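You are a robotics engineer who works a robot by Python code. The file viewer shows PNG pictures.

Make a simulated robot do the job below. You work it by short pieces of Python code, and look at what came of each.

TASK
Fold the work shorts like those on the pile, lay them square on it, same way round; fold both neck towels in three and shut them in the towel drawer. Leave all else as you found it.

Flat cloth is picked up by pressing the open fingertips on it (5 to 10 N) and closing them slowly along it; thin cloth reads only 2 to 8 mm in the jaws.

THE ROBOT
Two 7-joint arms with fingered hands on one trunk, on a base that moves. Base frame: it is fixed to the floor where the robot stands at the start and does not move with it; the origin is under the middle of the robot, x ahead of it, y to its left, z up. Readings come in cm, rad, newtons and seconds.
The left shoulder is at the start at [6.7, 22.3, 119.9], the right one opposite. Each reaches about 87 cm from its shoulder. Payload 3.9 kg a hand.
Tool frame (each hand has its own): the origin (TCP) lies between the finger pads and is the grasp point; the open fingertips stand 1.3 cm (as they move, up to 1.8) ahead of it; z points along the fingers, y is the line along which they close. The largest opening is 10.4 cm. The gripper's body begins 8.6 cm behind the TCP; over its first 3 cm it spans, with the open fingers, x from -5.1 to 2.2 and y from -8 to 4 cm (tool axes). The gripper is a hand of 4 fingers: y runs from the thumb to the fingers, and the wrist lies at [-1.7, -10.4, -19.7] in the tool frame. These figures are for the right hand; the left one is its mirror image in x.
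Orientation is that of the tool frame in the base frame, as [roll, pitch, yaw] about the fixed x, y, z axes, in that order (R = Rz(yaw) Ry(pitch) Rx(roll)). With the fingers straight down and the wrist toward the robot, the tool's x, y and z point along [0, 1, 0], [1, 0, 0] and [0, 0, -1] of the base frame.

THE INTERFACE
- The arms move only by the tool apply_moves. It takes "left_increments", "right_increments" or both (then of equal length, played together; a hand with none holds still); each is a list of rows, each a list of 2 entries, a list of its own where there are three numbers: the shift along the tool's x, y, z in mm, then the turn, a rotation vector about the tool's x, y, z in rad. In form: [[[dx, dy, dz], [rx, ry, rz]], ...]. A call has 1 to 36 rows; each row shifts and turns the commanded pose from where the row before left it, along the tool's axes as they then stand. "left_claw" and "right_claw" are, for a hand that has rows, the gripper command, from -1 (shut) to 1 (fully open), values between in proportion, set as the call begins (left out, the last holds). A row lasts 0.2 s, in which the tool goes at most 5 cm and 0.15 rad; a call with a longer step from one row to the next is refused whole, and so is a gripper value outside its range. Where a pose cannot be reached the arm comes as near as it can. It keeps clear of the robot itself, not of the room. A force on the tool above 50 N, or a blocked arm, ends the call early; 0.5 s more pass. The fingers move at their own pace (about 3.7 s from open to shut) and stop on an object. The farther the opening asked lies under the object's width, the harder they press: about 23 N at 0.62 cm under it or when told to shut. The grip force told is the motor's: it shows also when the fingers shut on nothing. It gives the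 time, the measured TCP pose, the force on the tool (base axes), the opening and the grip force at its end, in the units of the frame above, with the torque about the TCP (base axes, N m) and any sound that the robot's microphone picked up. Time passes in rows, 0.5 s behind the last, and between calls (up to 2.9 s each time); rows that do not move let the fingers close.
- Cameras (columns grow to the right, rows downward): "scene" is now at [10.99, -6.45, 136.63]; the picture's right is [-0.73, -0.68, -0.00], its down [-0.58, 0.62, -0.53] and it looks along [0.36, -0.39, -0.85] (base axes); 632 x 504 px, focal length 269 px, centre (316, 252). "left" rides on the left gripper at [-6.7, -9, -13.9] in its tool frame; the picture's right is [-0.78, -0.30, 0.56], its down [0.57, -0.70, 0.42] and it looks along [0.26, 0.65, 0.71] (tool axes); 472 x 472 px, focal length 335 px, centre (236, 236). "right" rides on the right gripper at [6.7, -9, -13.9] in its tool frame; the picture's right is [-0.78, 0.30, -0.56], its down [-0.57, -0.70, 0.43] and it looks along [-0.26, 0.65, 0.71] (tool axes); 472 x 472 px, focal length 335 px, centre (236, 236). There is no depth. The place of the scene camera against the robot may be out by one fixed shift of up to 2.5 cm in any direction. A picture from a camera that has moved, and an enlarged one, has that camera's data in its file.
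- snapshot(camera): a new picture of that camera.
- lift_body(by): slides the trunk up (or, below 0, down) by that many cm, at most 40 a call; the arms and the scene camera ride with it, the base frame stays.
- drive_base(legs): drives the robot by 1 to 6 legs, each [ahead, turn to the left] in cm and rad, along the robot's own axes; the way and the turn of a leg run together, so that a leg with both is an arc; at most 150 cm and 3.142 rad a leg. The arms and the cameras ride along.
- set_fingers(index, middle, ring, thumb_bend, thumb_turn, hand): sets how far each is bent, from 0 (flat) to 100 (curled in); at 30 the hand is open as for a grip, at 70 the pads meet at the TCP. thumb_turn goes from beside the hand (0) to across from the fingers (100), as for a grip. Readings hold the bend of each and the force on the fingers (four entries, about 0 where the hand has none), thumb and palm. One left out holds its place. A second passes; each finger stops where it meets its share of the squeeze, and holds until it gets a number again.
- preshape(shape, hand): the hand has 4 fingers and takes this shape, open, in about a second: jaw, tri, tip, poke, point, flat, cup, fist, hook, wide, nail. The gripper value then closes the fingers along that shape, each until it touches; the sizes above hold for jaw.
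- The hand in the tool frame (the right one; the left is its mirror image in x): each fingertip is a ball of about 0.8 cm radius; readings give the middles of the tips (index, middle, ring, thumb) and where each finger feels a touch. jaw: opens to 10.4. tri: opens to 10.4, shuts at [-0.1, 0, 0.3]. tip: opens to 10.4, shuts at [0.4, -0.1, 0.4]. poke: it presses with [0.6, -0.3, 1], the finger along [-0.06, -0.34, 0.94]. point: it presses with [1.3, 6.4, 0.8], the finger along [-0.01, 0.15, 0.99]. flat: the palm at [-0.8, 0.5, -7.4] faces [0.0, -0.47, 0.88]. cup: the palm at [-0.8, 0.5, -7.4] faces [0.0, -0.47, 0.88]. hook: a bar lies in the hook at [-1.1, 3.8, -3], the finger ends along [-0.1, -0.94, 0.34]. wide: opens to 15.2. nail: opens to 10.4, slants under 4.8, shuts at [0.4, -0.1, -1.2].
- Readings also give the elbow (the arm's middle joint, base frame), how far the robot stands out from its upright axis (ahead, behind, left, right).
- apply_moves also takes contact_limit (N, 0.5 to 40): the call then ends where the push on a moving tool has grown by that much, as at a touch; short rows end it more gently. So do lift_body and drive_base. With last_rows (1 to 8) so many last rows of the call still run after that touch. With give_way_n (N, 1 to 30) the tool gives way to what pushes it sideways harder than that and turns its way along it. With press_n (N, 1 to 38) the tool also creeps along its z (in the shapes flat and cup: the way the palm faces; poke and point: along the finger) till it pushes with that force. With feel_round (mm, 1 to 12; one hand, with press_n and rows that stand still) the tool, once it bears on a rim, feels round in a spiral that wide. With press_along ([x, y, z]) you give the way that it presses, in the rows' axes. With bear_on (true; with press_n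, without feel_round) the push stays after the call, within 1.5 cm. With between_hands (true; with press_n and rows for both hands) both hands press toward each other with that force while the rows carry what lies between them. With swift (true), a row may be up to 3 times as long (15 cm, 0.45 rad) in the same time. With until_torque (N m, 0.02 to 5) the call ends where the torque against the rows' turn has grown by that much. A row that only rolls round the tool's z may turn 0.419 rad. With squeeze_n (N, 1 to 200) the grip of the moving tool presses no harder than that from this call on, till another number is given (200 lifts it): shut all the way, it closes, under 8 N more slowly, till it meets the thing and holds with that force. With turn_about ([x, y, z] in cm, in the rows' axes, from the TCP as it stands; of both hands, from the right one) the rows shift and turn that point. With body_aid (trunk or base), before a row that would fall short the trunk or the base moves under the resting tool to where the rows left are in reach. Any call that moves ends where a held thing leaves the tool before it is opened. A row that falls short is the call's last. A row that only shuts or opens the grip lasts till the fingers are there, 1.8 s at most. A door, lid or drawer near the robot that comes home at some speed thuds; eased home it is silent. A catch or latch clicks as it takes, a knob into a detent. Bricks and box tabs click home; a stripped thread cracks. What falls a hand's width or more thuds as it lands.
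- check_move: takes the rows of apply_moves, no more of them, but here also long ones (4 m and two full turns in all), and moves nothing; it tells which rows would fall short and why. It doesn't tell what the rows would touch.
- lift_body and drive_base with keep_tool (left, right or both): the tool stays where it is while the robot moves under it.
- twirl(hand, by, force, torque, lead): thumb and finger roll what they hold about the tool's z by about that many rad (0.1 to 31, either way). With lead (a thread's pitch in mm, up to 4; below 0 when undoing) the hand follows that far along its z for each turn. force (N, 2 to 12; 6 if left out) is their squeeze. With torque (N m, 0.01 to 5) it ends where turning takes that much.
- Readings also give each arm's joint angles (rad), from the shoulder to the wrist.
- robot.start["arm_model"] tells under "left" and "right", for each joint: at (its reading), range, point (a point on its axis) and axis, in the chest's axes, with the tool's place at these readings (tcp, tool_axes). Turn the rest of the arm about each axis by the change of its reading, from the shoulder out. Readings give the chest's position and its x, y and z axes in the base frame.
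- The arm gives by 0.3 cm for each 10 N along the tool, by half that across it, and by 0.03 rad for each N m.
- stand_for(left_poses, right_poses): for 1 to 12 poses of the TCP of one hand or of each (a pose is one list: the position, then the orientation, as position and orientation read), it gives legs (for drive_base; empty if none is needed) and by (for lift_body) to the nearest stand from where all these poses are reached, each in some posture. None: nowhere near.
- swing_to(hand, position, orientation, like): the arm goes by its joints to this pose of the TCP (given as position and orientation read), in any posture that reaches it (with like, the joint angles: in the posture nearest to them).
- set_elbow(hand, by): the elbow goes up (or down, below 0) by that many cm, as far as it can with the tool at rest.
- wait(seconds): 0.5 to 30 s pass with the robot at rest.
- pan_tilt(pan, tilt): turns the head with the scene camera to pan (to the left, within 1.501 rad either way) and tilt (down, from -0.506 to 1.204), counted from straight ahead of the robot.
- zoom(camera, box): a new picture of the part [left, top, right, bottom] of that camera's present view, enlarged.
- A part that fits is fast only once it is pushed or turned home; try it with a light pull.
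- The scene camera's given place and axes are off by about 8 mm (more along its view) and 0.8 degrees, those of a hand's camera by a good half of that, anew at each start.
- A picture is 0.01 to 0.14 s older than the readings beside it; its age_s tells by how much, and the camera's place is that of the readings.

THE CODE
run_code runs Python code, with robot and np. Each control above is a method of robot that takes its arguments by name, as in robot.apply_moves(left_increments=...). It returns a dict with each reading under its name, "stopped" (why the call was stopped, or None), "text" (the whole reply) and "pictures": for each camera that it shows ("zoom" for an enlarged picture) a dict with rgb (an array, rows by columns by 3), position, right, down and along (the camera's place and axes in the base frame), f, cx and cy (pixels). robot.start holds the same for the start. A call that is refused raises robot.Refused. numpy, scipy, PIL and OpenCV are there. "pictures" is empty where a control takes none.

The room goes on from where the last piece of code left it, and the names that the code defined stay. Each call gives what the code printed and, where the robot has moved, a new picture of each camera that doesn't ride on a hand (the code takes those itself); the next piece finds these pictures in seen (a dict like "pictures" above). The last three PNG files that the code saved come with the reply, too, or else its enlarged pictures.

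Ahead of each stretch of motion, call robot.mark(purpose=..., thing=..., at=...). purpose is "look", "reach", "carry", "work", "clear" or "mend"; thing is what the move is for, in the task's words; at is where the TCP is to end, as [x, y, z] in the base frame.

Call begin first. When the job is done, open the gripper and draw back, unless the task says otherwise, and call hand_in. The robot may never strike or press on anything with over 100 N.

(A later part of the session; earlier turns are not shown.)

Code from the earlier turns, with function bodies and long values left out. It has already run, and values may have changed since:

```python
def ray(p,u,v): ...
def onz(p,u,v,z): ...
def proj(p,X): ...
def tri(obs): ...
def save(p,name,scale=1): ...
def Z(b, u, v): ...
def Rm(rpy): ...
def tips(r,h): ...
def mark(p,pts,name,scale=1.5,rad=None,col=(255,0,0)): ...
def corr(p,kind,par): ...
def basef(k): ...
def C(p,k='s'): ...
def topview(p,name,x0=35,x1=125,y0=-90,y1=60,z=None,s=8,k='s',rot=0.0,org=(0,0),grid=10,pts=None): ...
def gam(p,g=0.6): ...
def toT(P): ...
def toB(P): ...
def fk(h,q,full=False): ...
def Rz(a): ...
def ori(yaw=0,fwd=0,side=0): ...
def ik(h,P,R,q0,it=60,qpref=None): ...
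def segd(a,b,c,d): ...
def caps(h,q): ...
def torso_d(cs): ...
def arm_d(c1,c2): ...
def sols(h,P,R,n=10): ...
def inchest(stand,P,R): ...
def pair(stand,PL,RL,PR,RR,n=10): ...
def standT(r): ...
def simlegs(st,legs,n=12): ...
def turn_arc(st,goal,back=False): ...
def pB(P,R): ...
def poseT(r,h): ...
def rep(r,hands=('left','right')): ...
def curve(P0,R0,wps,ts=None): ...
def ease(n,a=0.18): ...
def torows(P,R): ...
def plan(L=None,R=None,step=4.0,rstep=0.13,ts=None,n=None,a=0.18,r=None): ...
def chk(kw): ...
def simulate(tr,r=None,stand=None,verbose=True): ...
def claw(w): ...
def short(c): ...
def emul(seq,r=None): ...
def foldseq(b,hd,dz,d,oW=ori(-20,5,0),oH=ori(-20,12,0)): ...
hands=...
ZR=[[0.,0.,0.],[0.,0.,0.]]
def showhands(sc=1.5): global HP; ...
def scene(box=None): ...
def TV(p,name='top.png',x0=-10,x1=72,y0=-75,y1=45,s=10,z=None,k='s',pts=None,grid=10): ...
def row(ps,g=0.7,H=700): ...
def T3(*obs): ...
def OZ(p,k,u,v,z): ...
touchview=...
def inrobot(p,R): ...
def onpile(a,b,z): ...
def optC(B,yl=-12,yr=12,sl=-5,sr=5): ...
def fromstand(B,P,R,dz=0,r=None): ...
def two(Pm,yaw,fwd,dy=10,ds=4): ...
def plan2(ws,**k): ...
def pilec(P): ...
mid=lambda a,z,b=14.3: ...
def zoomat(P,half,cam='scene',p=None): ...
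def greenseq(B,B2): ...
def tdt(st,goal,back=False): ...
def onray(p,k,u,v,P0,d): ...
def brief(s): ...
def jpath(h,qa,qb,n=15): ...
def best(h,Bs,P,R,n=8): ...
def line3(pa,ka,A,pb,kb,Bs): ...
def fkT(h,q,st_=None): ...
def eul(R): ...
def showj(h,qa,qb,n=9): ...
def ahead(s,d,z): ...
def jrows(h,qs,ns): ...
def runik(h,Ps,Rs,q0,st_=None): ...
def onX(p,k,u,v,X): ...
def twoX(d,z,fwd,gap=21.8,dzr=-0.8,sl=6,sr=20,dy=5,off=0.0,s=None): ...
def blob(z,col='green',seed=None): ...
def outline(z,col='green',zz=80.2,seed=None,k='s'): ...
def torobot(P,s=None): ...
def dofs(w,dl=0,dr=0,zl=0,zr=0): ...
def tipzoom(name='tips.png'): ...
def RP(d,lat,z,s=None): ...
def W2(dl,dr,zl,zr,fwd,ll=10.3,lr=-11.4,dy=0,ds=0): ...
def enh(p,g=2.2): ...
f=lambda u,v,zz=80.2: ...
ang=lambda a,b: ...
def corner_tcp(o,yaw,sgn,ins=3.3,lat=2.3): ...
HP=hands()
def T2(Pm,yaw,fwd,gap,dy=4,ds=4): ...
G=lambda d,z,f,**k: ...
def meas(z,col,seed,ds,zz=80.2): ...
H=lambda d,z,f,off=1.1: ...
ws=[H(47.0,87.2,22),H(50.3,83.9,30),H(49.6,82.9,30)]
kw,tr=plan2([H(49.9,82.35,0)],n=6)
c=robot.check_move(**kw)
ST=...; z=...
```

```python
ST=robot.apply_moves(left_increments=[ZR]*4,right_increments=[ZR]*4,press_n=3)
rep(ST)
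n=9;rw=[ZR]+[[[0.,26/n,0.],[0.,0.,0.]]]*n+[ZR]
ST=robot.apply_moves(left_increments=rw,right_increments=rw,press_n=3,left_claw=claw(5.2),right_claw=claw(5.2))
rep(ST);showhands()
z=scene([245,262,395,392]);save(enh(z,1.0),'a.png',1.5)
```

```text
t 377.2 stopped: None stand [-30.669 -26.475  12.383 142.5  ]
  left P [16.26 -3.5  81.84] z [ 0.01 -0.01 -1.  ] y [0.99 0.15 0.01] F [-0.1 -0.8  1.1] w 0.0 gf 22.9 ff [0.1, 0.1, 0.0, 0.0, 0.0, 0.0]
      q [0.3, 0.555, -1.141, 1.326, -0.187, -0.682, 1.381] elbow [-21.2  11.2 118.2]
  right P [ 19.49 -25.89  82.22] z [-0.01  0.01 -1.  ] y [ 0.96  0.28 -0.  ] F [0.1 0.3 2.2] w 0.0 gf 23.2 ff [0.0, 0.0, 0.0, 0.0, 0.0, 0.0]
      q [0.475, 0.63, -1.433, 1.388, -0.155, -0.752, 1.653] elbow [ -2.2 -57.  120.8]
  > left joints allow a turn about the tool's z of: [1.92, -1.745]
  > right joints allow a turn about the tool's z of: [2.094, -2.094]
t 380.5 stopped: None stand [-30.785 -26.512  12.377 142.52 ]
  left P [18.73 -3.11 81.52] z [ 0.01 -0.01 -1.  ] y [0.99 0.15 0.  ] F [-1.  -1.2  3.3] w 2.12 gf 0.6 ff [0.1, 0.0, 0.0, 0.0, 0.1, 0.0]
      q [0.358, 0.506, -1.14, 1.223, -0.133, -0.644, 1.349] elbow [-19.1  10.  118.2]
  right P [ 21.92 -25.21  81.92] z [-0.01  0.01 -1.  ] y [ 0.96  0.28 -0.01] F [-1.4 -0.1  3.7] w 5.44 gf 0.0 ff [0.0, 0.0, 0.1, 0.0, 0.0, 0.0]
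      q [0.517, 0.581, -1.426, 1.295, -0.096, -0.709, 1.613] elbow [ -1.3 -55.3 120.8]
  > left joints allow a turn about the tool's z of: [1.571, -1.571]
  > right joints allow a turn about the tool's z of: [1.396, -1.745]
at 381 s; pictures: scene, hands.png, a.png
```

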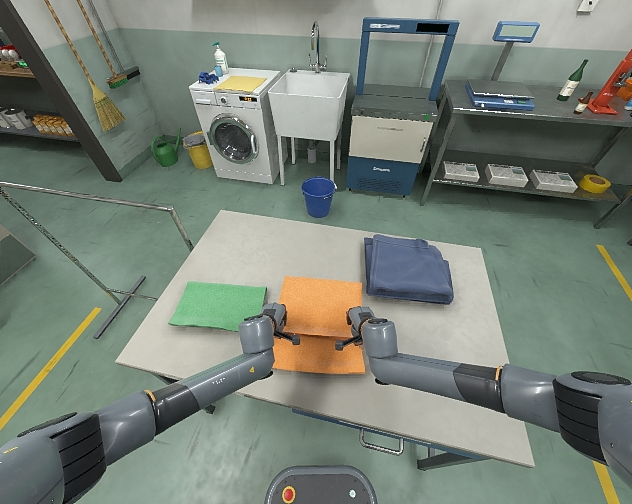

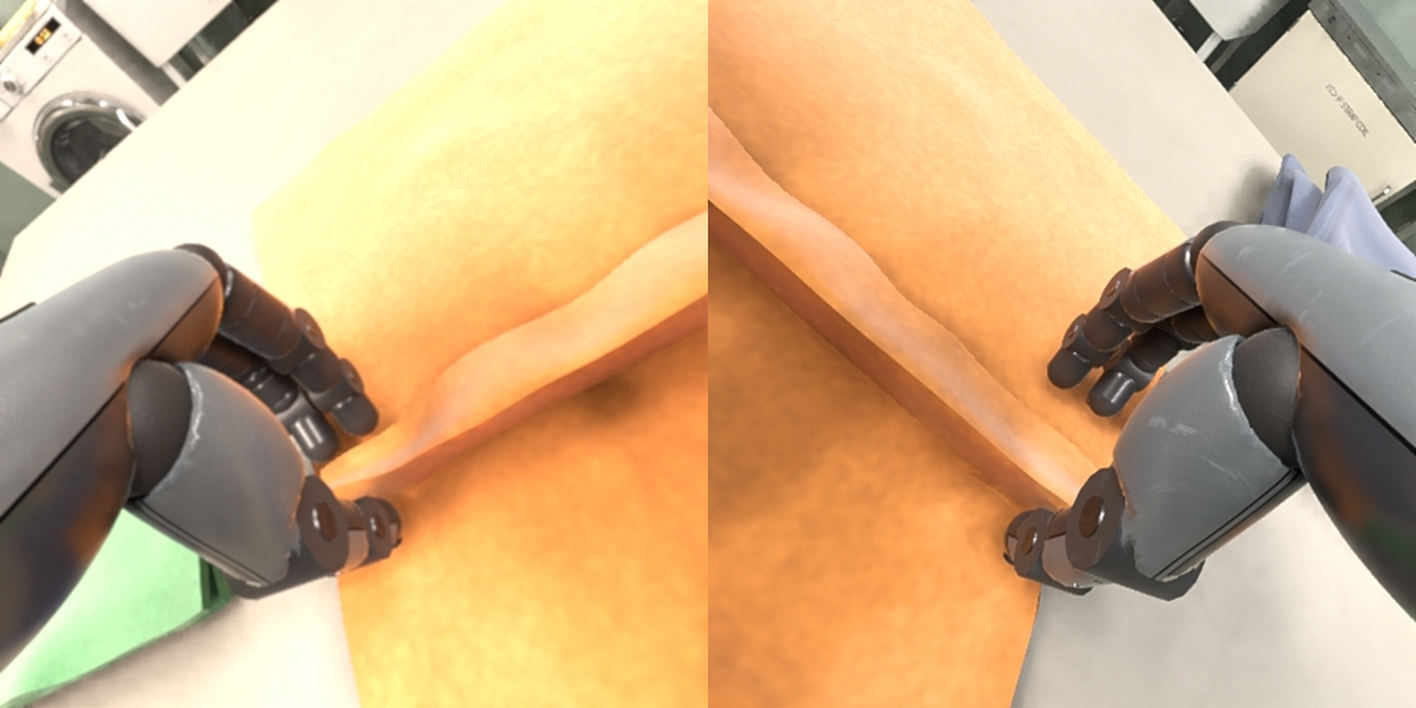

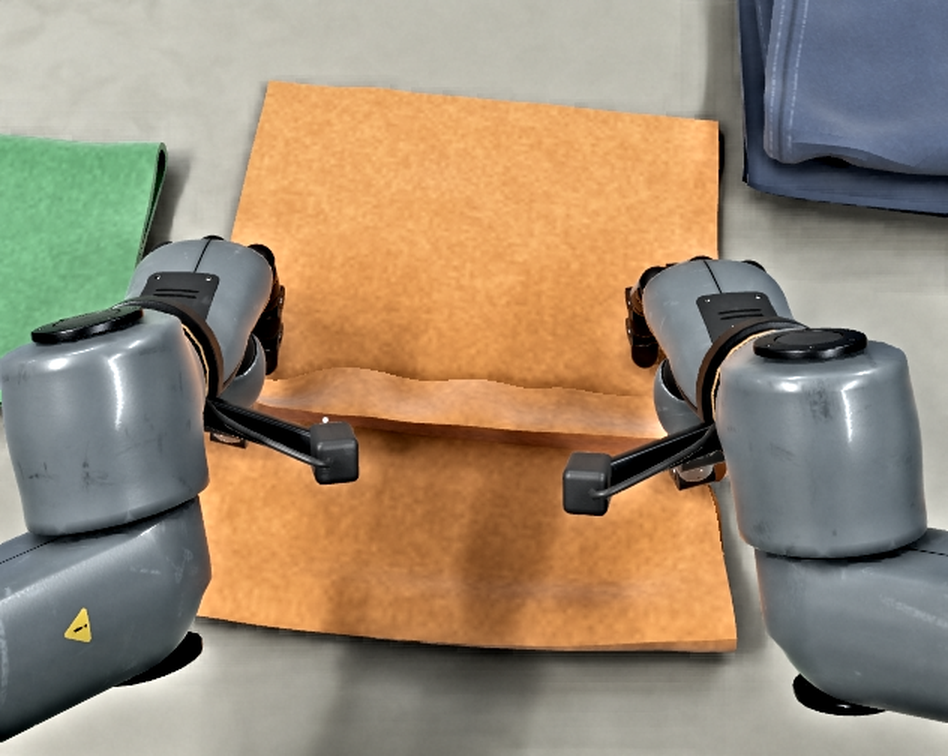

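```python
cL=OZ(z,'s',268/1.5,82/1.5,80.2);cR=OZ(z,'s',718/1.5,121/1.5,80.2);print(torobot(cL),torobot(cR),cL,cR,'pile',torobot(OZ(z,'s',747/1.5,185/1.5,80.0)),torobot(OZ(z,'s',742/1.5,100/1.5,80.0)))
yaw=np.degrees(np.arctan2(*(cL-cR)[[1,0]]))-90;print(yaw)
for nm,u,v,zz in [('edgeL',280,378,80.9),('edgeM',480,380,80.9),('edgeR',630,394,80.9),('crestM',480,429,82.3),('nearL',200,616,81),('nearM',480,648,81),('nearR',733,652,81)]:
    print(nm,torobot(OZ(z,'s',u/1.5,v/1.5,zz)).round(1))
PL_=corner_tcp(cL,yaw,-1,ins=3.4,lat=2.4);PR_=corner_tcp(cR,yaw,1,ins=3.4,lat=3.6);PL_[2]=PR_[2]=94.0
RL_=ori(yaw-3,0,-2);RR_=ori(yaw+3,0,0)
pl,Rl=poseT(ST,'left');pr,Rr=poseT(ST,'right');u=np.array([np.cos(np.radians(yaw)),np.sin(np.radians(yaw)),0]);v=np.array([-u[1],u[0],0])
zz=lambda P,z_:np.r_[P[:2],z_]
Lw=[(zz(pl+u*0.3,82.6),Rl),(zz(pl+u*4-v*0.8,82.6),ori(yaw-2,5,-1)),(zz(pl+u*8-v*1.2,83.0),ori(yaw-3,5,-2)),(zz(pl+u*14-v*1.0,88.5),RL_),(PL_,RL_)]
Rw=[(zz(pr+u*0.3,82.8),Rr),(zz(pr+u*4.5+v*0.8,82.8),ori(yaw+4,5,1)),(zz(pr+u*9+v*1.2,83.2),ori(yaw+3,5,0)),(zz(pr+u*14+v*1.3,88.5),RR_),(PR_,RR_)]
kw,tr=plan(L=Lw,R=Rw,ts=[0,0.18,0.4,0.58,0.8,1],n=20,a=0.1);c=chk(kw);log,q=simulate(tr);print(tr['left'][0][:,2].round(1))
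```

```text
[[74.287 12.479]] [[ 71.063 -15.275]] [39.1  1.6 80.2] [ 41.9 -26.2  80.2] pile [[ 66.608 -16.448]] [[ 72.738 -16.974]]
5.7514020903659855
edgeL [[54.1 10.4]]
edgeM [[53.9 -0.3]]
edgeR [[53.  -8.3]]
crestM [[50.5 -0.2]]
nearL [[41.7 13.5]]
nearM [[40.1 -0.1]]
nearR [[ 39.8 -12.1]]
check: every row is in reach
left fingertips at the last pose, as now bent (base frame): [[88.1, -7.2, 93.4], [88.4, -5.3, 93.3], [87.9, -3.4, 93.5], [84.4, -6.1, 93.5]]
right fingertips at the last pose, as now bent (base frame): [[88.9, -27.2, 93.6], [89.0, -29.3, 93.6], [89.0, -31.4, 94.0], [82.4, -28.3, 93.8]]
ik err 0.03 arm-arm 1.2 torso L,R 12.7 13.5 {'left': array([ 0.889,  0.457, -1.282,  0.964,  0.621, -0.594,  0.923]), 'right': array([ 0.846,  0.51 , -1.311,  1.121,  0.395, -0.803,  1.312])}
[81.5 81.7 82.2 82.5 82.6 82.6 82.6 82.6 82.6 82.6 82.7 82.9 83.2 84.2 85.8 87.4 88.9 90.3 91.8 93.2 94. ]
at 381 s; pictures: scene
```

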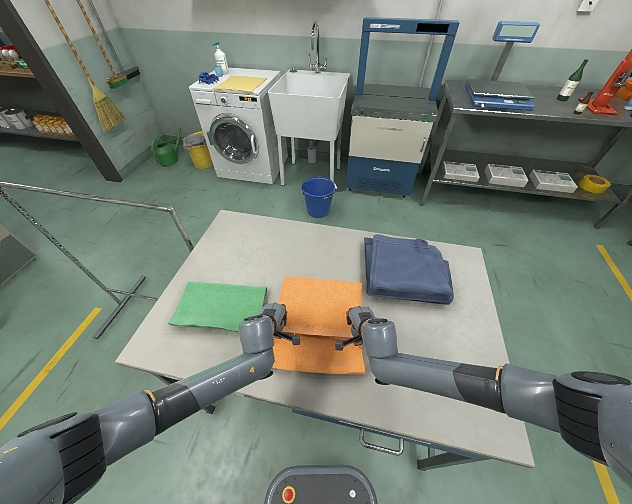

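```python
robot.mark(purpose='work',thing='orange neck towel: smooth the first flap',at=[float(x) for x in toB(Lw[2][0])])
kw,tr=plan(L=Lw[:3]+[(zz(pl+u*11-v*1.2,85.0),RL_)],R=Rw[:3]+[(zz(pr+u*11.5+v*1.2,85.2),RR_)],ts=[0,0.25,0.55,0.8,1],n=14,a=0.1)
ST=robot.apply_moves(**kw,left_claw=claw(4.1),right_claw=claw(4.1))
rep(ST);showhands()
z=scene([245,262,395,392]);save(enh(z,1.0),'a.png',1.5)
```

```text
t 384.3 stopped: None stand [-30.619 -26.477  12.383 142.53 ]
  left P [29.88 -3.15 84.84] z [-0.   -0.03 -1.  ] y [ 1.    0.05 -0.01] F [-0.3 -1.  -0.5] w 3.98 gf 0.0 ff [0.1, 0.0, 0.1, 0.1, 0.0, 0.0]
      q [0.696, 0.374, -1.276, 0.887, 0.3, -0.492, 1.115] elbow [ -9.7   6.8 122. ]
  right P [ 33.3  -22.91  85.15] z [ 0.  0. -1.] y [0.99 0.15 0.  ] F [-0.3  0.2 -0.6] w 4.08 gf 0.0 ff [0.0, 0.0, 0.1, 0.1, 0.0, 0.0]
      q [0.705, 0.391, -1.351, 0.955, 0.164, -0.681, 1.473] elbow [  2.5 -48.1 122.2]
  > left joints allow a turn about the tool's z of: [0.349, -0.873]
  > right joints allow a turn about the tool's z of: [0.873, -1.047]
at 384 s; pictures: scene, hands.png, a.png
```

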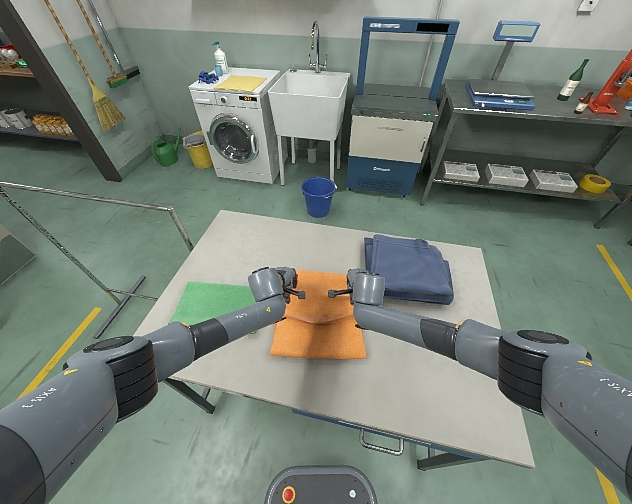

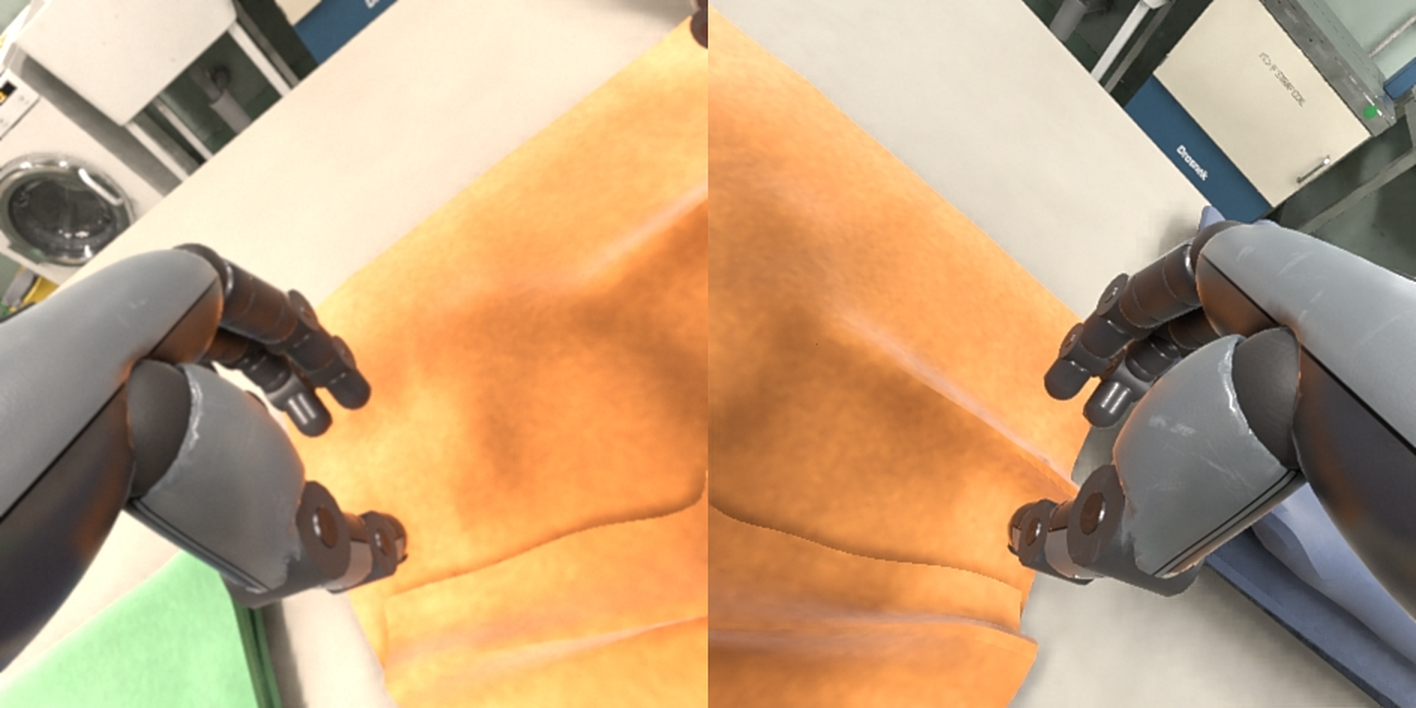

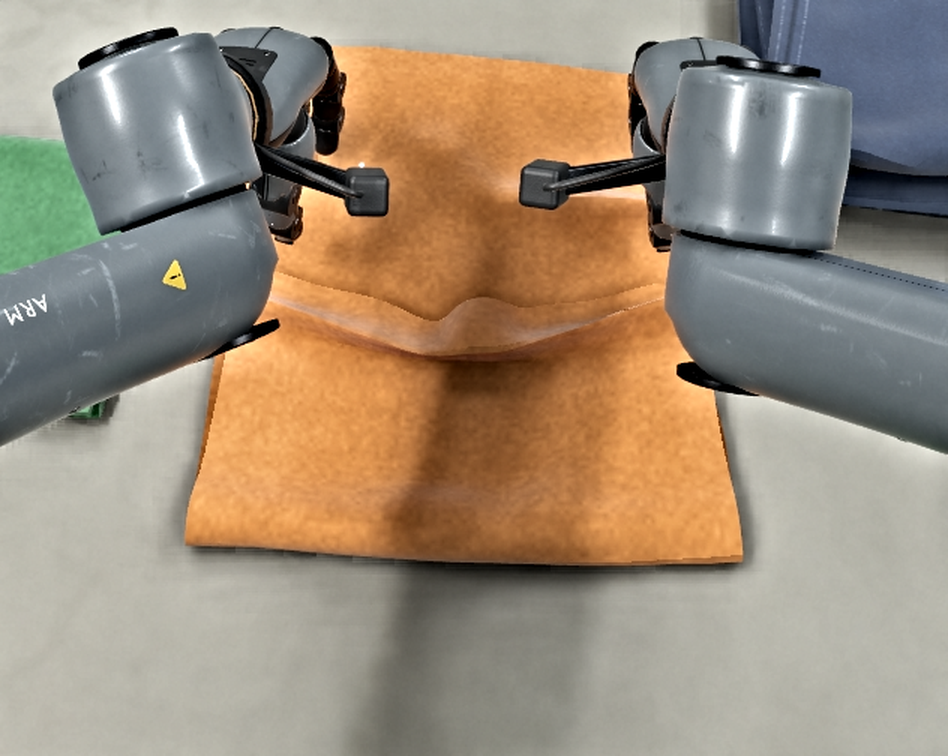

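```python
robot.mark(purpose='clear',thing='orange neck towel',at=[float(x) for x in toB(RP(64,20,96))])
kw,tr=plan2([W2(62,62,91,92,0,ll=12,lr=-12,dy=4),W2(60,60,97,98,-3,ll=20,lr=-19,dy=5,ds=6)],step=3);print(short(robot.check_move(**kw)))
ST=robot.apply_moves(**kw);rep(ST);showhands()
z=scene([245,250,395,380]);save(enh(z,1.0),'a.png',1.5)
O=meas(z,'orange',RP(66,0,80.2),(74,70,65,60,55,50))
```

```text
every row is in reach
t 386.4 stopped: None stand [-30.572 -26.45   12.383 142.46 ]
  left P [23.71  5.99 96.95] z [-0.03 -0.12 -0.99] y [ 0.99  0.13 -0.05] F [-0.3 -0.8 -0.6] w 3.98 gf 0.0 ff [0.0, 0.1, 0.1, 0.0, 0.0, 0.0]
      q [0.593, 0.944, -1.119, 1.634, 0.536, -0.719, 1.065] elbow [-17.2  20.1 128.4]
  right P [ 32.02 -32.12  98.  ] z [-0.08  0.09 -0.99] y [ 0.95  0.29 -0.05] F [ 0.1  0.3 -0.3] w 4.08 gf 0.0 ff [0.0, 0.0, 0.1, 0.0, 0.0, 0.0]
      q [0.733, 1.0, -1.295, 1.67, 0.541, -0.689, 1.213] elbow [  3.  -63.  131.4]
  > left joints allow a turn about the tool's z of: [0.524, -2.269]
  > right joints allow a turn about the tool's z of: [2.269, -0.524]
far L [77.3 12.6] far R [ 73.6 -14.9] near L [45.5 14.7] near R [ 44.4 -13.3]
74 -14.9 13.1
70 -14.5 13.6
65 -13.7 14.0
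60 -13.3 14.1
55 -13.0 14.2
50 -13.2 14.4
at 386 s; pictures: scene, hands.png, a.png
```

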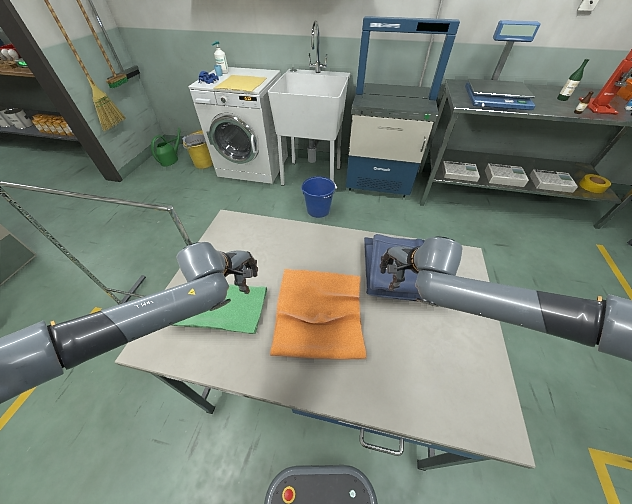

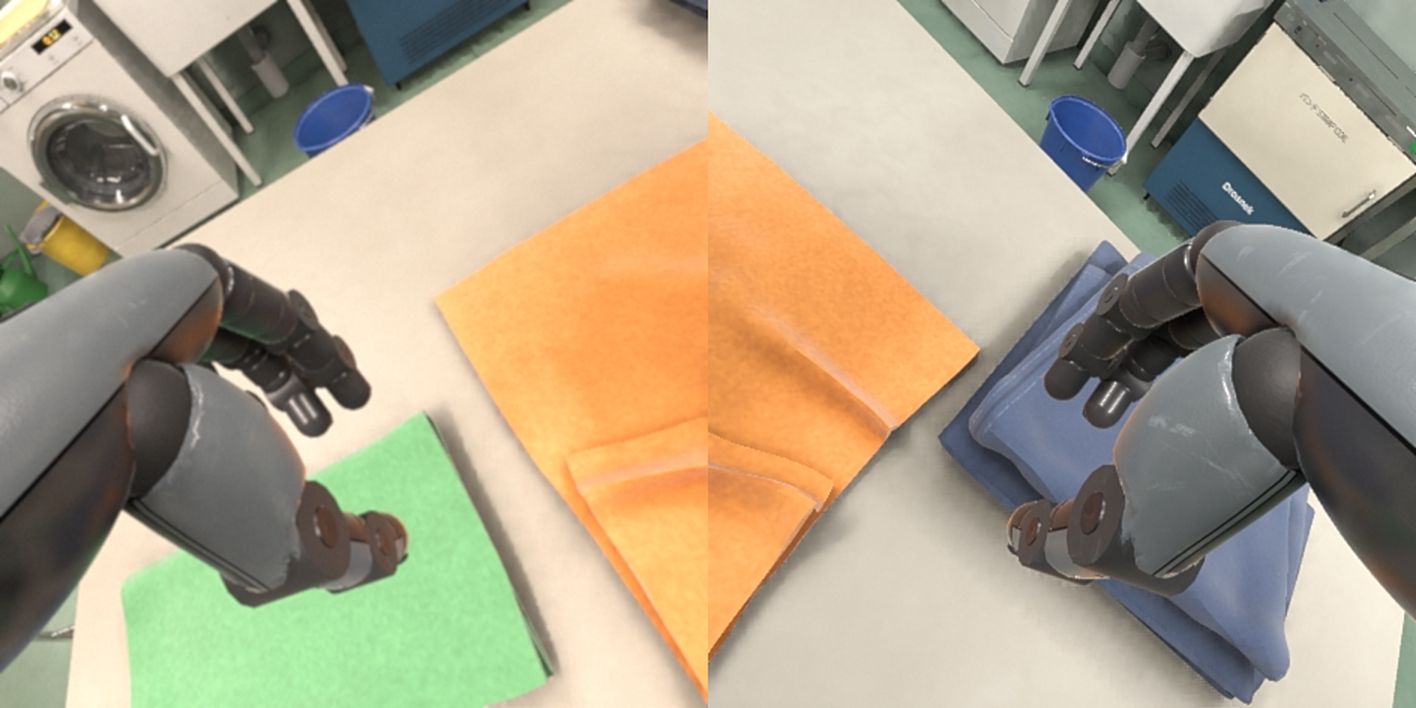

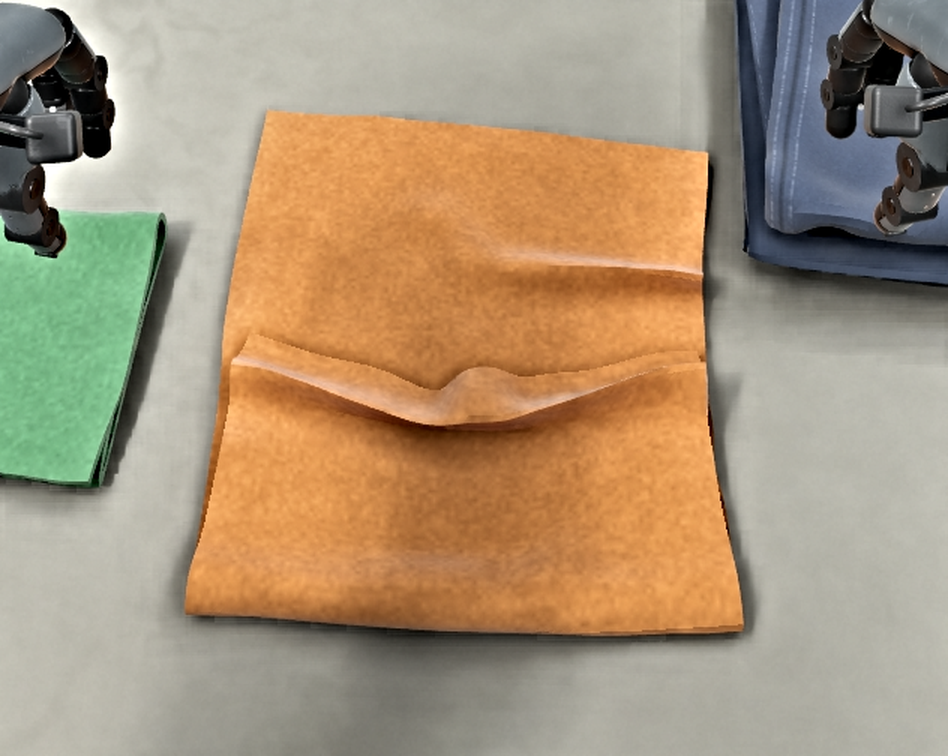

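```python
cL=OZ(HP['l'],'l',436/1.5,299/1.5,80.2);cR=OZ(HP['r'],'r',(979-708)/1.5,350/1.5,80.2);print(torobot(cL),torobot(cR),torobot(OZ(z,'s',266/1.5,111/1.5,80.2)),torobot(OZ(z,'s',708/1.5,152/1.5,80.2)))
yaw=np.degrees(np.arctan2(*(cL-cR)[[1,0]]))-90;print(yaw)
PL_=corner_tcp(cL,yaw,-1,ins=3.4,lat=2.5);PR_=corner_tcp(cR,yaw,1,ins=3.4,lat=3.1);PL_[2]=PR_[2]=94.5
RL_=ori(yaw-2,1,-2);RR_=ori(yaw+3,0,0)
robot.mark(purpose='mend',thing='orange neck towel, far corners',at=[float(x) for x in toB(zz(PL_,81.4))])
kw,tr=plan(L=[(PL_,RL_)],R=[(PR_,RR_)],step=3);c=robot.check_move(**kw);print(short(c));log,q=simulate(tr)
if 'every row' in c['text']:
    ST=robot.apply_moves(**kw);ST=robot.lift_body(by=-11.0);rep(ST);HP=hands();touchview(80.6)
```

```text
[[76.939 12.953]] [[ 73.246 -14.596]] [[77.232 12.888]] [[ 73.789 -14.92 ]]
4.746523143427652
every row is in reach
ik err 0.02 arm-arm 3.3 torso L,R 17.1 18.0 {'left': array([ 0.935,  0.376, -1.255,  0.793,  0.713, -0.542,  0.797]), 'right': array([ 0.911,  0.455, -1.344,  1.004,  0.468, -0.772,  1.294])}
t 389.9 stopped: None stand [-30.624 -26.438  12.383 131.53 ]
  left P [38.56 -0.11 83.52] z [ 0.02 -0.04 -1.  ] y [1.   0.05 0.02] F [-0.2 -0.7 -0.5] w 3.98 gf 0.0 ff [0.0, 0.0, 0.1, 0.1, 0.0, 0.0]
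      q [0.939, 0.375, -1.26, 0.789, 0.728, -0.536, 0.791] elbow [ -4.4   6.2 116.4]
  right P [ 40.48 -22.12  83.56] z [ 0.  0. -1.] y [0.99 0.14 0.  ] F [ 0.4 -0.5 -0.1] w 4.08 gf 0.0 ff [0.0, 0.0, 0.0, 0.1, 0.0, 0.0]
      q [0.915, 0.454, -1.349, 1.0, 0.473, -0.764, 1.295] elbow [  6.7 -47.6 116.3]
at 390 s; pictures: scene, hands.png
```

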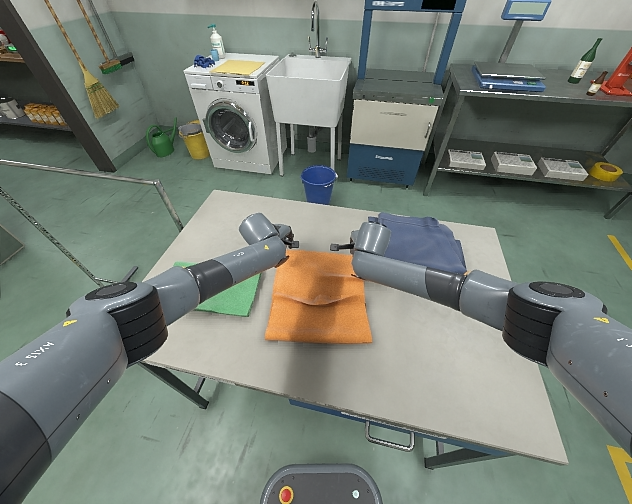

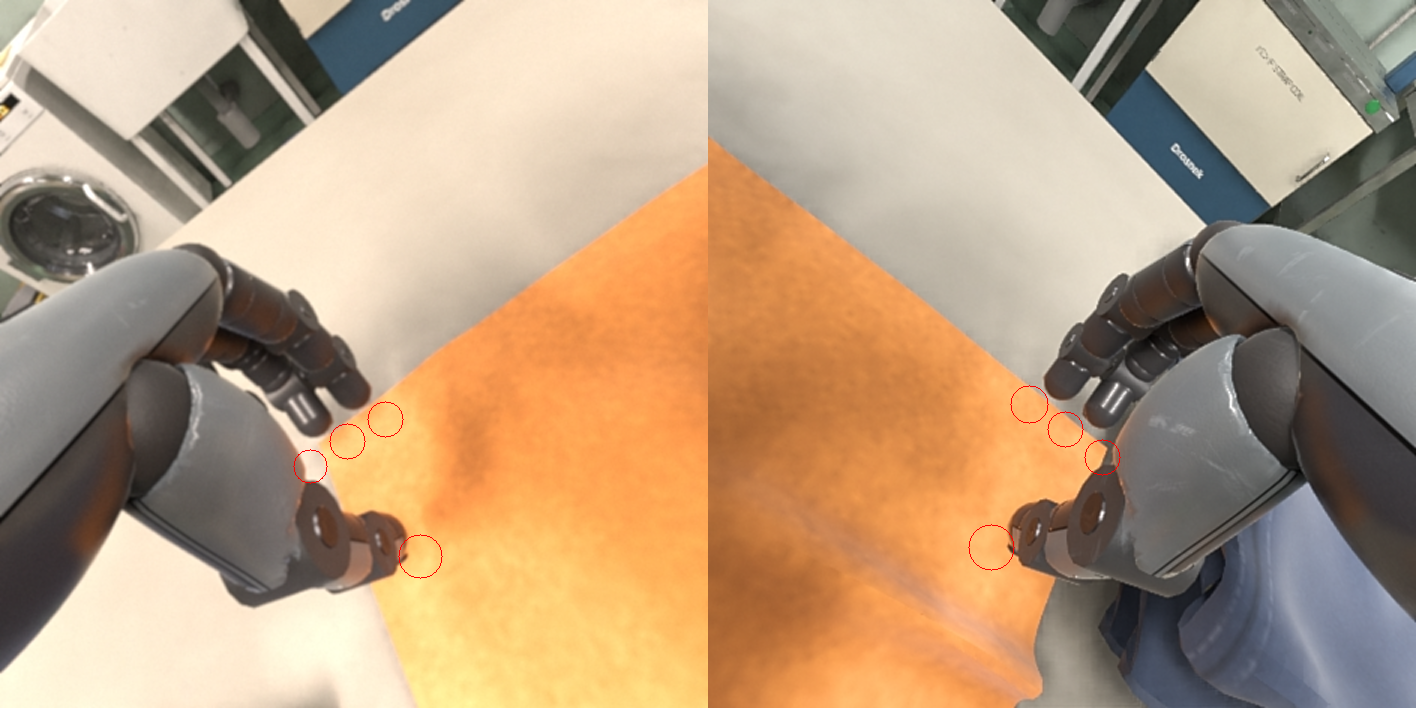

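```python
PL2=zz(PL_+RL_@[-0.2,0.4,0],82.1);PR2=zz(PR_+RR_@[0,0.2,0],82.1)
kw,tr=plan(L=[(PL2,RL_)],R=[(PR2,RR_)],n=3);print(short(robot.check_move(**kw)))
ST=robot.apply_moves(**kw)
ST=robot.apply_moves(left_increments=[ZR]*5,right_increments=[ZR]*5,press_n=8)
n=8;rw=[[[0.,-8/n,0.],[0.,0.,0.]]]*n+[ZR]*3
ST=robot.apply_moves(left_increments=rw,right_increments=rw,press_n=8,left_claw=-1,right_claw=-1)
rep(ST);print(ST['left_fingertips'],ST['right_fingertips']);showhands()
GG=lambda d,z,f,**k:twoX(d,z,f,**{**dict(gap=21.7,dzr=0,sl=3,sr=3,dy=4,off=0.3),**k})
ws=[dofs(GG(68,89,5,off=-0.3),1.0,-1.0),GG(63,101,12),GG(60,113.5,16)]
kw,tr=plan2(ws,step=3.0);c=robot.check_move(**kw);print(short(c));log,q=simulate(tr)
```

```text
every row is in reach
t 395.3 stopped: None stand [-30.915 -26.521  12.383 131.54 ]
  left P [38.28 -0.5  81.42] z [ 0.02 -0.03 -1.  ] y [1.   0.04 0.02] F [-1.3 -2.2  8.3] w 0.0 gf 22.5 ff [0.0, 0.0, 0.1, 0.1, 0.0, 0.1]
      q [0.935, 0.288, -1.274, 0.644, 0.749, -0.473, 0.75] elbow [ -4.1   3.7 115.7]
  right P [ 39.86 -22.18  81.57] z [ 0.01 -0.   -1.  ] y [0.99 0.14 0.01] F [0.4 1.7 6.8] w 0.0 gf 22.6 ff [0.1, 0.1, 0.0, 0.0, 0.0, 0.0]
      q [0.89, 0.407, -1.356, 0.923, 0.435, -0.724, 1.309] elbow [  6.1 -46.6 115.3]
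  > left joints allow a turn about the tool's z of: [0.175, -0.524]
  > right joints allow a turn about the tool's z of: [0.698, -0.524]
[[-0.71, 0.28, 0.43], [1.06, 0.56, 0.42], [2.93, 0.04, 0.06], [0.07, -1.38, 0.37]] [[0.73, 0.52, 0.52], [-1.05, 0.4, 0.39], [-2.9, 0.01, 0.03], [0.01, -1.37, 0.37]]
every row is in reach
ik err 0.03 arm-arm 3.1 torso L,R 16.7 17.8 {'left': array([ 0.787,  1.034, -0.907,  2.179,  0.407, -1.248,  1.242]), 'right': array([ 0.939,  1.121, -1.078,  2.188,  0.44 , -1.19 ,  1.368])}
at 395 s; pictures: scene, hands.png
```

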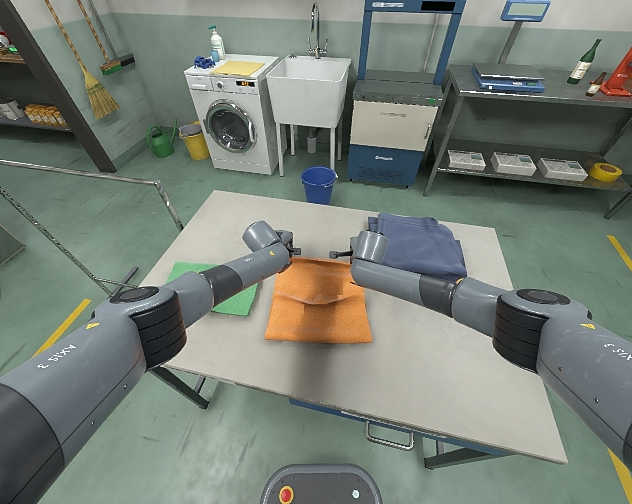

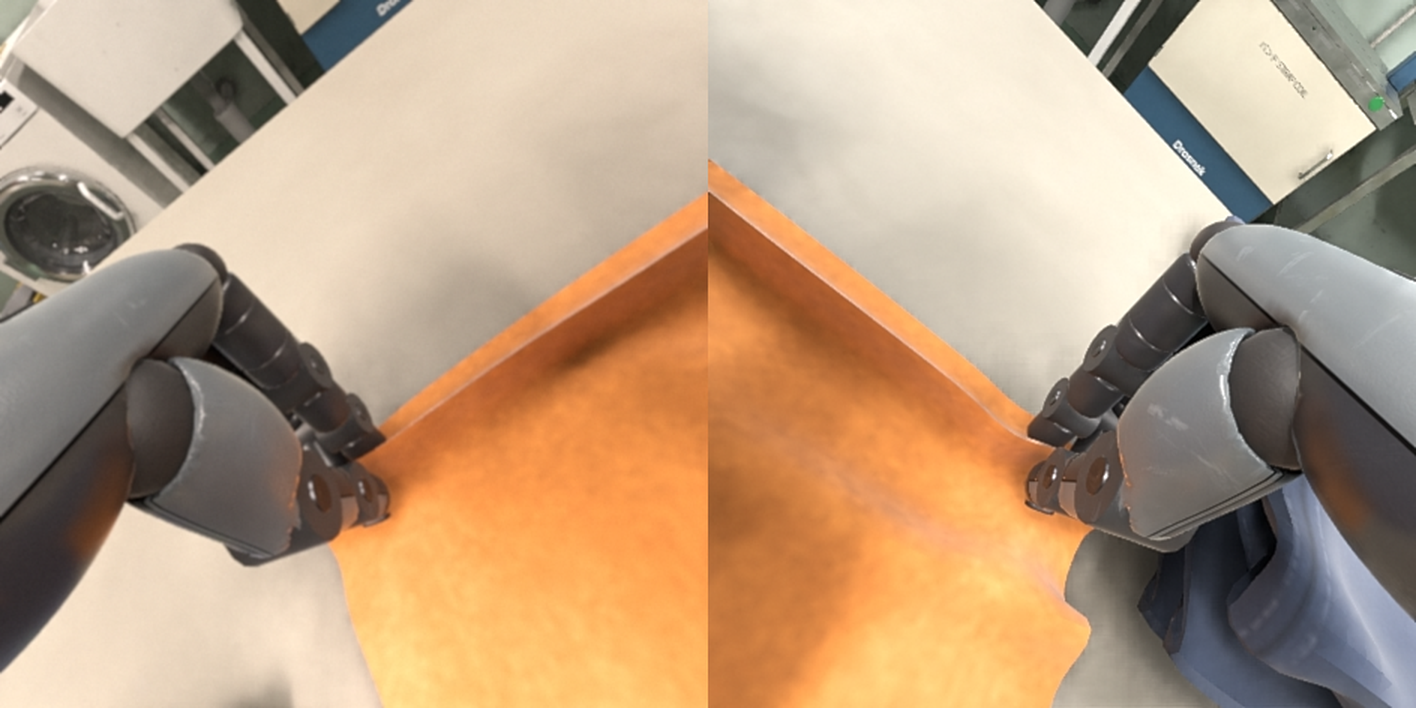

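```python
robot.mark(purpose='mend',thing='orange neck towel: let it hang smooth',at=[float(x) for x in toB(RP(40,11,129))])
ws=[dofs(GG(68,89,5,off=-0.3),1.0,-1.0),GG(61,101,10),GG(55,113.3,10,off=0.6)]
kw,tr=plan2(ws,step=3.0);c=robot.check_move(**kw);print(short(c));log,q=simulate(tr)
if 'every row' in c['text'] and max(q['right'][1],q['left'][1])<1.4:
    ST=robot.apply_moves(**kw)
    if ST['stopped'] is None: ST=robot.lift_body(by=15.5)
    if ST['stopped'] is None: ST=robot.drive_base(legs=[[-15.0,0.0]])
rep(ST)
z=scene([220,170,420,360]);save(z,'a.png',1.5)
```

```text
every row is in reach
ik err 0.02 arm-arm 3.1 torso L,R 16.7 17.9 {'left': array([ 0.757,  1.104, -0.869,  2.325,  0.532, -1.346,  1.263]), 'right': array([ 0.933,  1.176, -1.053,  2.329,  0.565, -1.287,  1.387])}
t 403.4 stopped: None stand [-45.212 -29.657  12.377 147.05 ]
  left P [  5.86  -6.69 128.3 ] z [ 0.18 -0.01 -0.98] y [0.97 0.15 0.17] F [ 0.  -1.5 -1. ] w 0.0 gf 23.4 ff [0.0, 0.0, 0.0, 0.1, 0.1, 0.1]
      q [0.731, 1.089, -0.862, 2.327, 0.506, -1.356, 1.26] elbow [-30.9  19.2 138.8]
  right P [ 10.51 -27.96 128.24] z [ 0.15  0.09 -0.98] y [0.95 0.28 0.17] F [-0.1  0.8 -0.3] w 0.0 gf 22.9 ff [0.0, 0.1, 0.0, 0.0, 0.1, 0.0]
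      q [0.92, 1.173, -1.058, 2.33, 0.553, -1.286, 1.393] elbow [-10.3 -68.1 143.1]
at 404 s; pictures: scene, a.png
```

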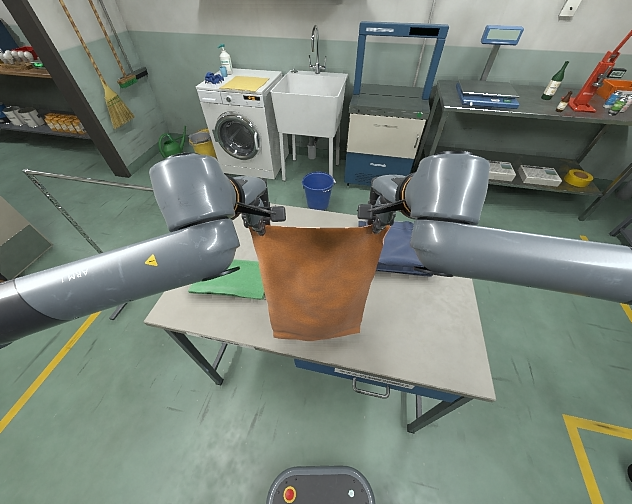

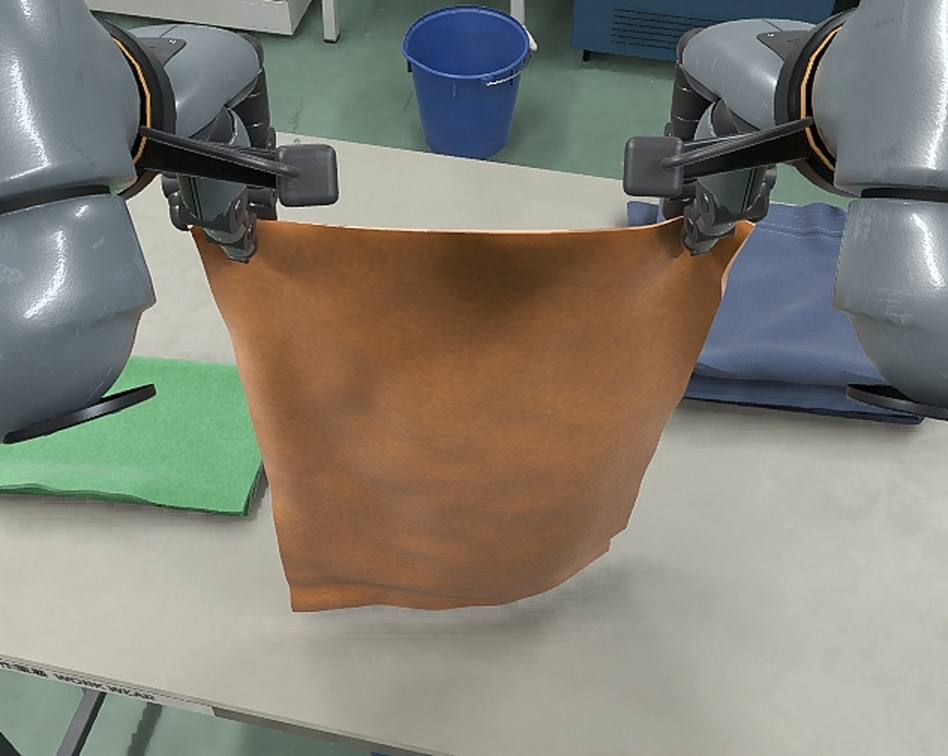

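```python
ST=robot.wait(seconds=1.0)
z=scene([260,270,380,365]);save(z,'b.png',1.5)
robot.mark(purpose='work',thing='orange neck towel: lay it out flat',at=[float(x) for x in toB(RP(92,11.5,101.5))])
ws=[GG(59,125.4,9,off=0.7),GG(67.5,119.0,8,off=0.8),GG(78,108.3,8,off=0.8)]
kw,tr=plan2(ws,step=2.8);c=robot.check_move(**kw);print(len(kw['left_increments']),short(c));log,q=simulate(tr)
if 'every row' in c['text']:
    ST=robot.apply_moves(**kw)
    z=scene([220,170,420,360]);save(z,'a.png',1.5)
rep(ST)
```

```text
13 every row is in reach
ik err 0.03 arm-arm 4.3 torso L,R 18.8 19.3 {'left': array([ 0.981,  0.446, -1.128,  0.908,  0.556, -0.643,  0.929]), 'right': array([ 1.055,  0.454, -1.296,  0.902,  0.61 , -0.608,  1.052])}
t 411.8 stopped: None stand [-45.198 -29.686  12.383 147.1  ]
  left P [ 28.53  -1.61 108.41] z [ 0.15 -0.02 -0.99] y [0.98 0.14 0.14] F [-0.  -1.1 -0.5] w 0.0 gf 22.9 ff [0.0, 0.0, 0.1, 0.0, 0.0, 0.0]
      q [0.974, 0.438, -1.105, 0.906, 0.546, -0.648, 0.911] elbow [-18.5   4.7 133.8]
  right P [ 33.17 -22.72 108.38] z [ 0.12  0.08 -0.99] y [0.95 0.28 0.14] F [-0.6  0.4 -0.3] w 0.0 gf 23.1 ff [0.0, 0.0, 0.0, 0.0, 0.0, 0.0]
      q [1.042, 0.447, -1.262, 0.899, 0.597, -0.611, 1.031] elbow [ -5.9 -49.2 135.2]
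  > left joints allow a turn about the tool's z of: [0.349, -0.873]
  > right joints allow a turn about the tool's z of: [0.698, -0.349]
at 412 s; pictures: scene, b.png, a.png
```

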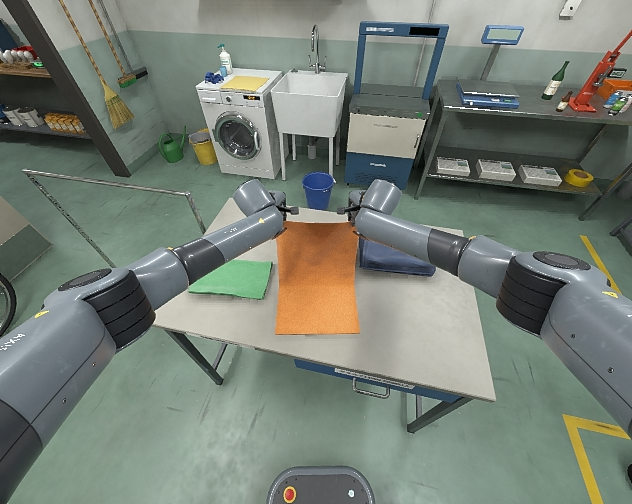

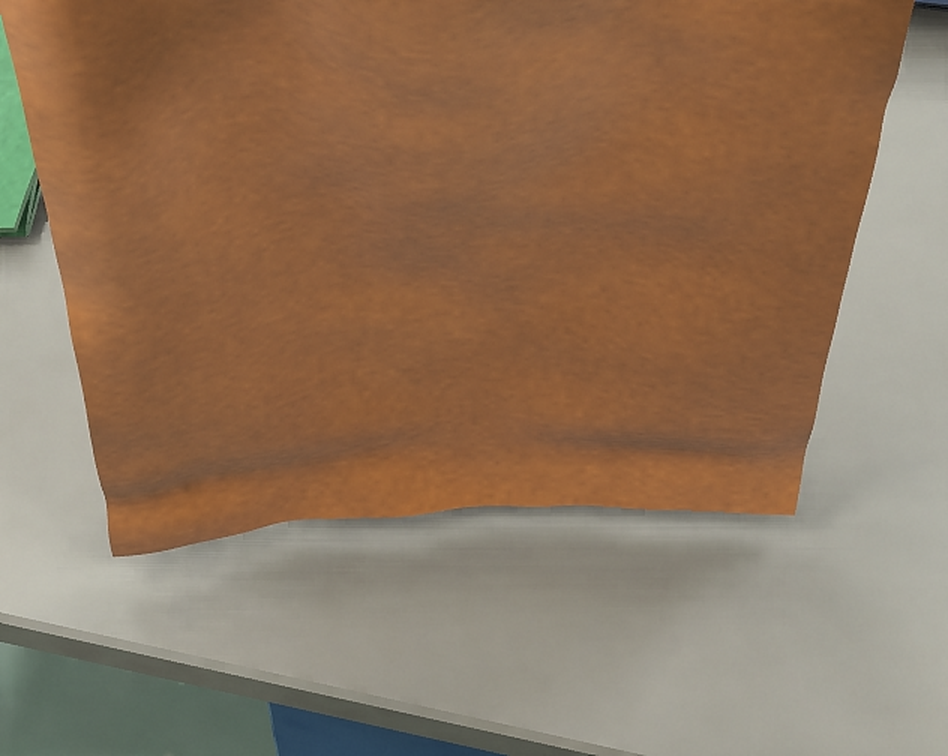

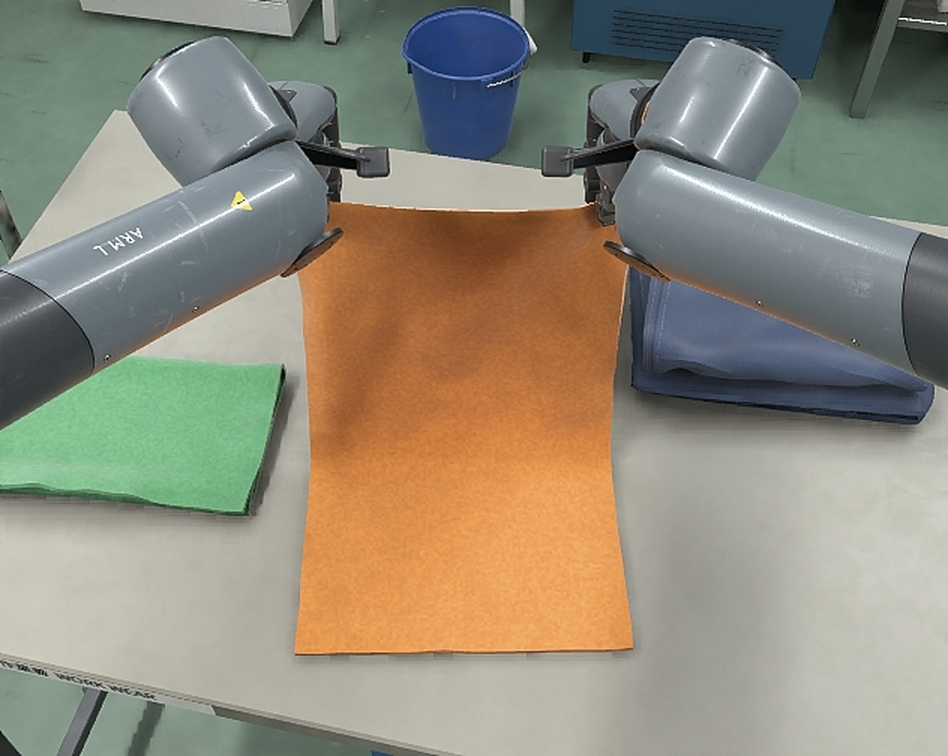

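```python
ST=robot.lift_body(by=-6.5)
ST=robot.drive_base(legs=[[13.0,0.0]])
ST=robot.lift_body(by=-7.5)
rep(ST);showhands()
z=scene([220,200,420,390]);save(z,'a.png',1.5)
O=meas(z,'orange',RP(50,0,80.2),(45,50,55,60,65))
```

```text
t 417.6 stopped: None stand [-32.521 -26.876  12.412 133.07 ]
  left P [41.17  1.31 94.43] z [ 0.14 -0.02 -0.99] y [0.98 0.14 0.14] F [-0.1 -1.  -0.4] w 0.0 gf 23.1 ff [0.0, 0.1, 0.1, 0.0, 0.0, 0.0]
      q [0.981, 0.449, -1.127, 0.913, 0.553, -0.644, 0.927] elbow [ -5.9   7.7 120.1]
  right P [ 45.81 -19.89  94.34] z [ 0.12  0.08 -0.99] y [0.95 0.28 0.14] F [-0.5  0.6 -0.5] w 0.0 gf 22.6 ff [0.1, 0.0, 0.1, 0.0, 0.0, 0.0]
      q [1.054, 0.454, -1.293, 0.902, 0.609, -0.604, 1.052] elbow [  6.9 -46.4 121.6]
far L [93.4 13.2] far R [ 92.7 -12. ] near L [44.5 14.4] near R [ 44.6 -13.3]
45 -13.5 14.5
50 -13.5 14.5
55 -13.4 14.5
60 -13.4 14.6
65 -13.4 14.6
at 418 s; pictures: scene, hands.png, a.png
```

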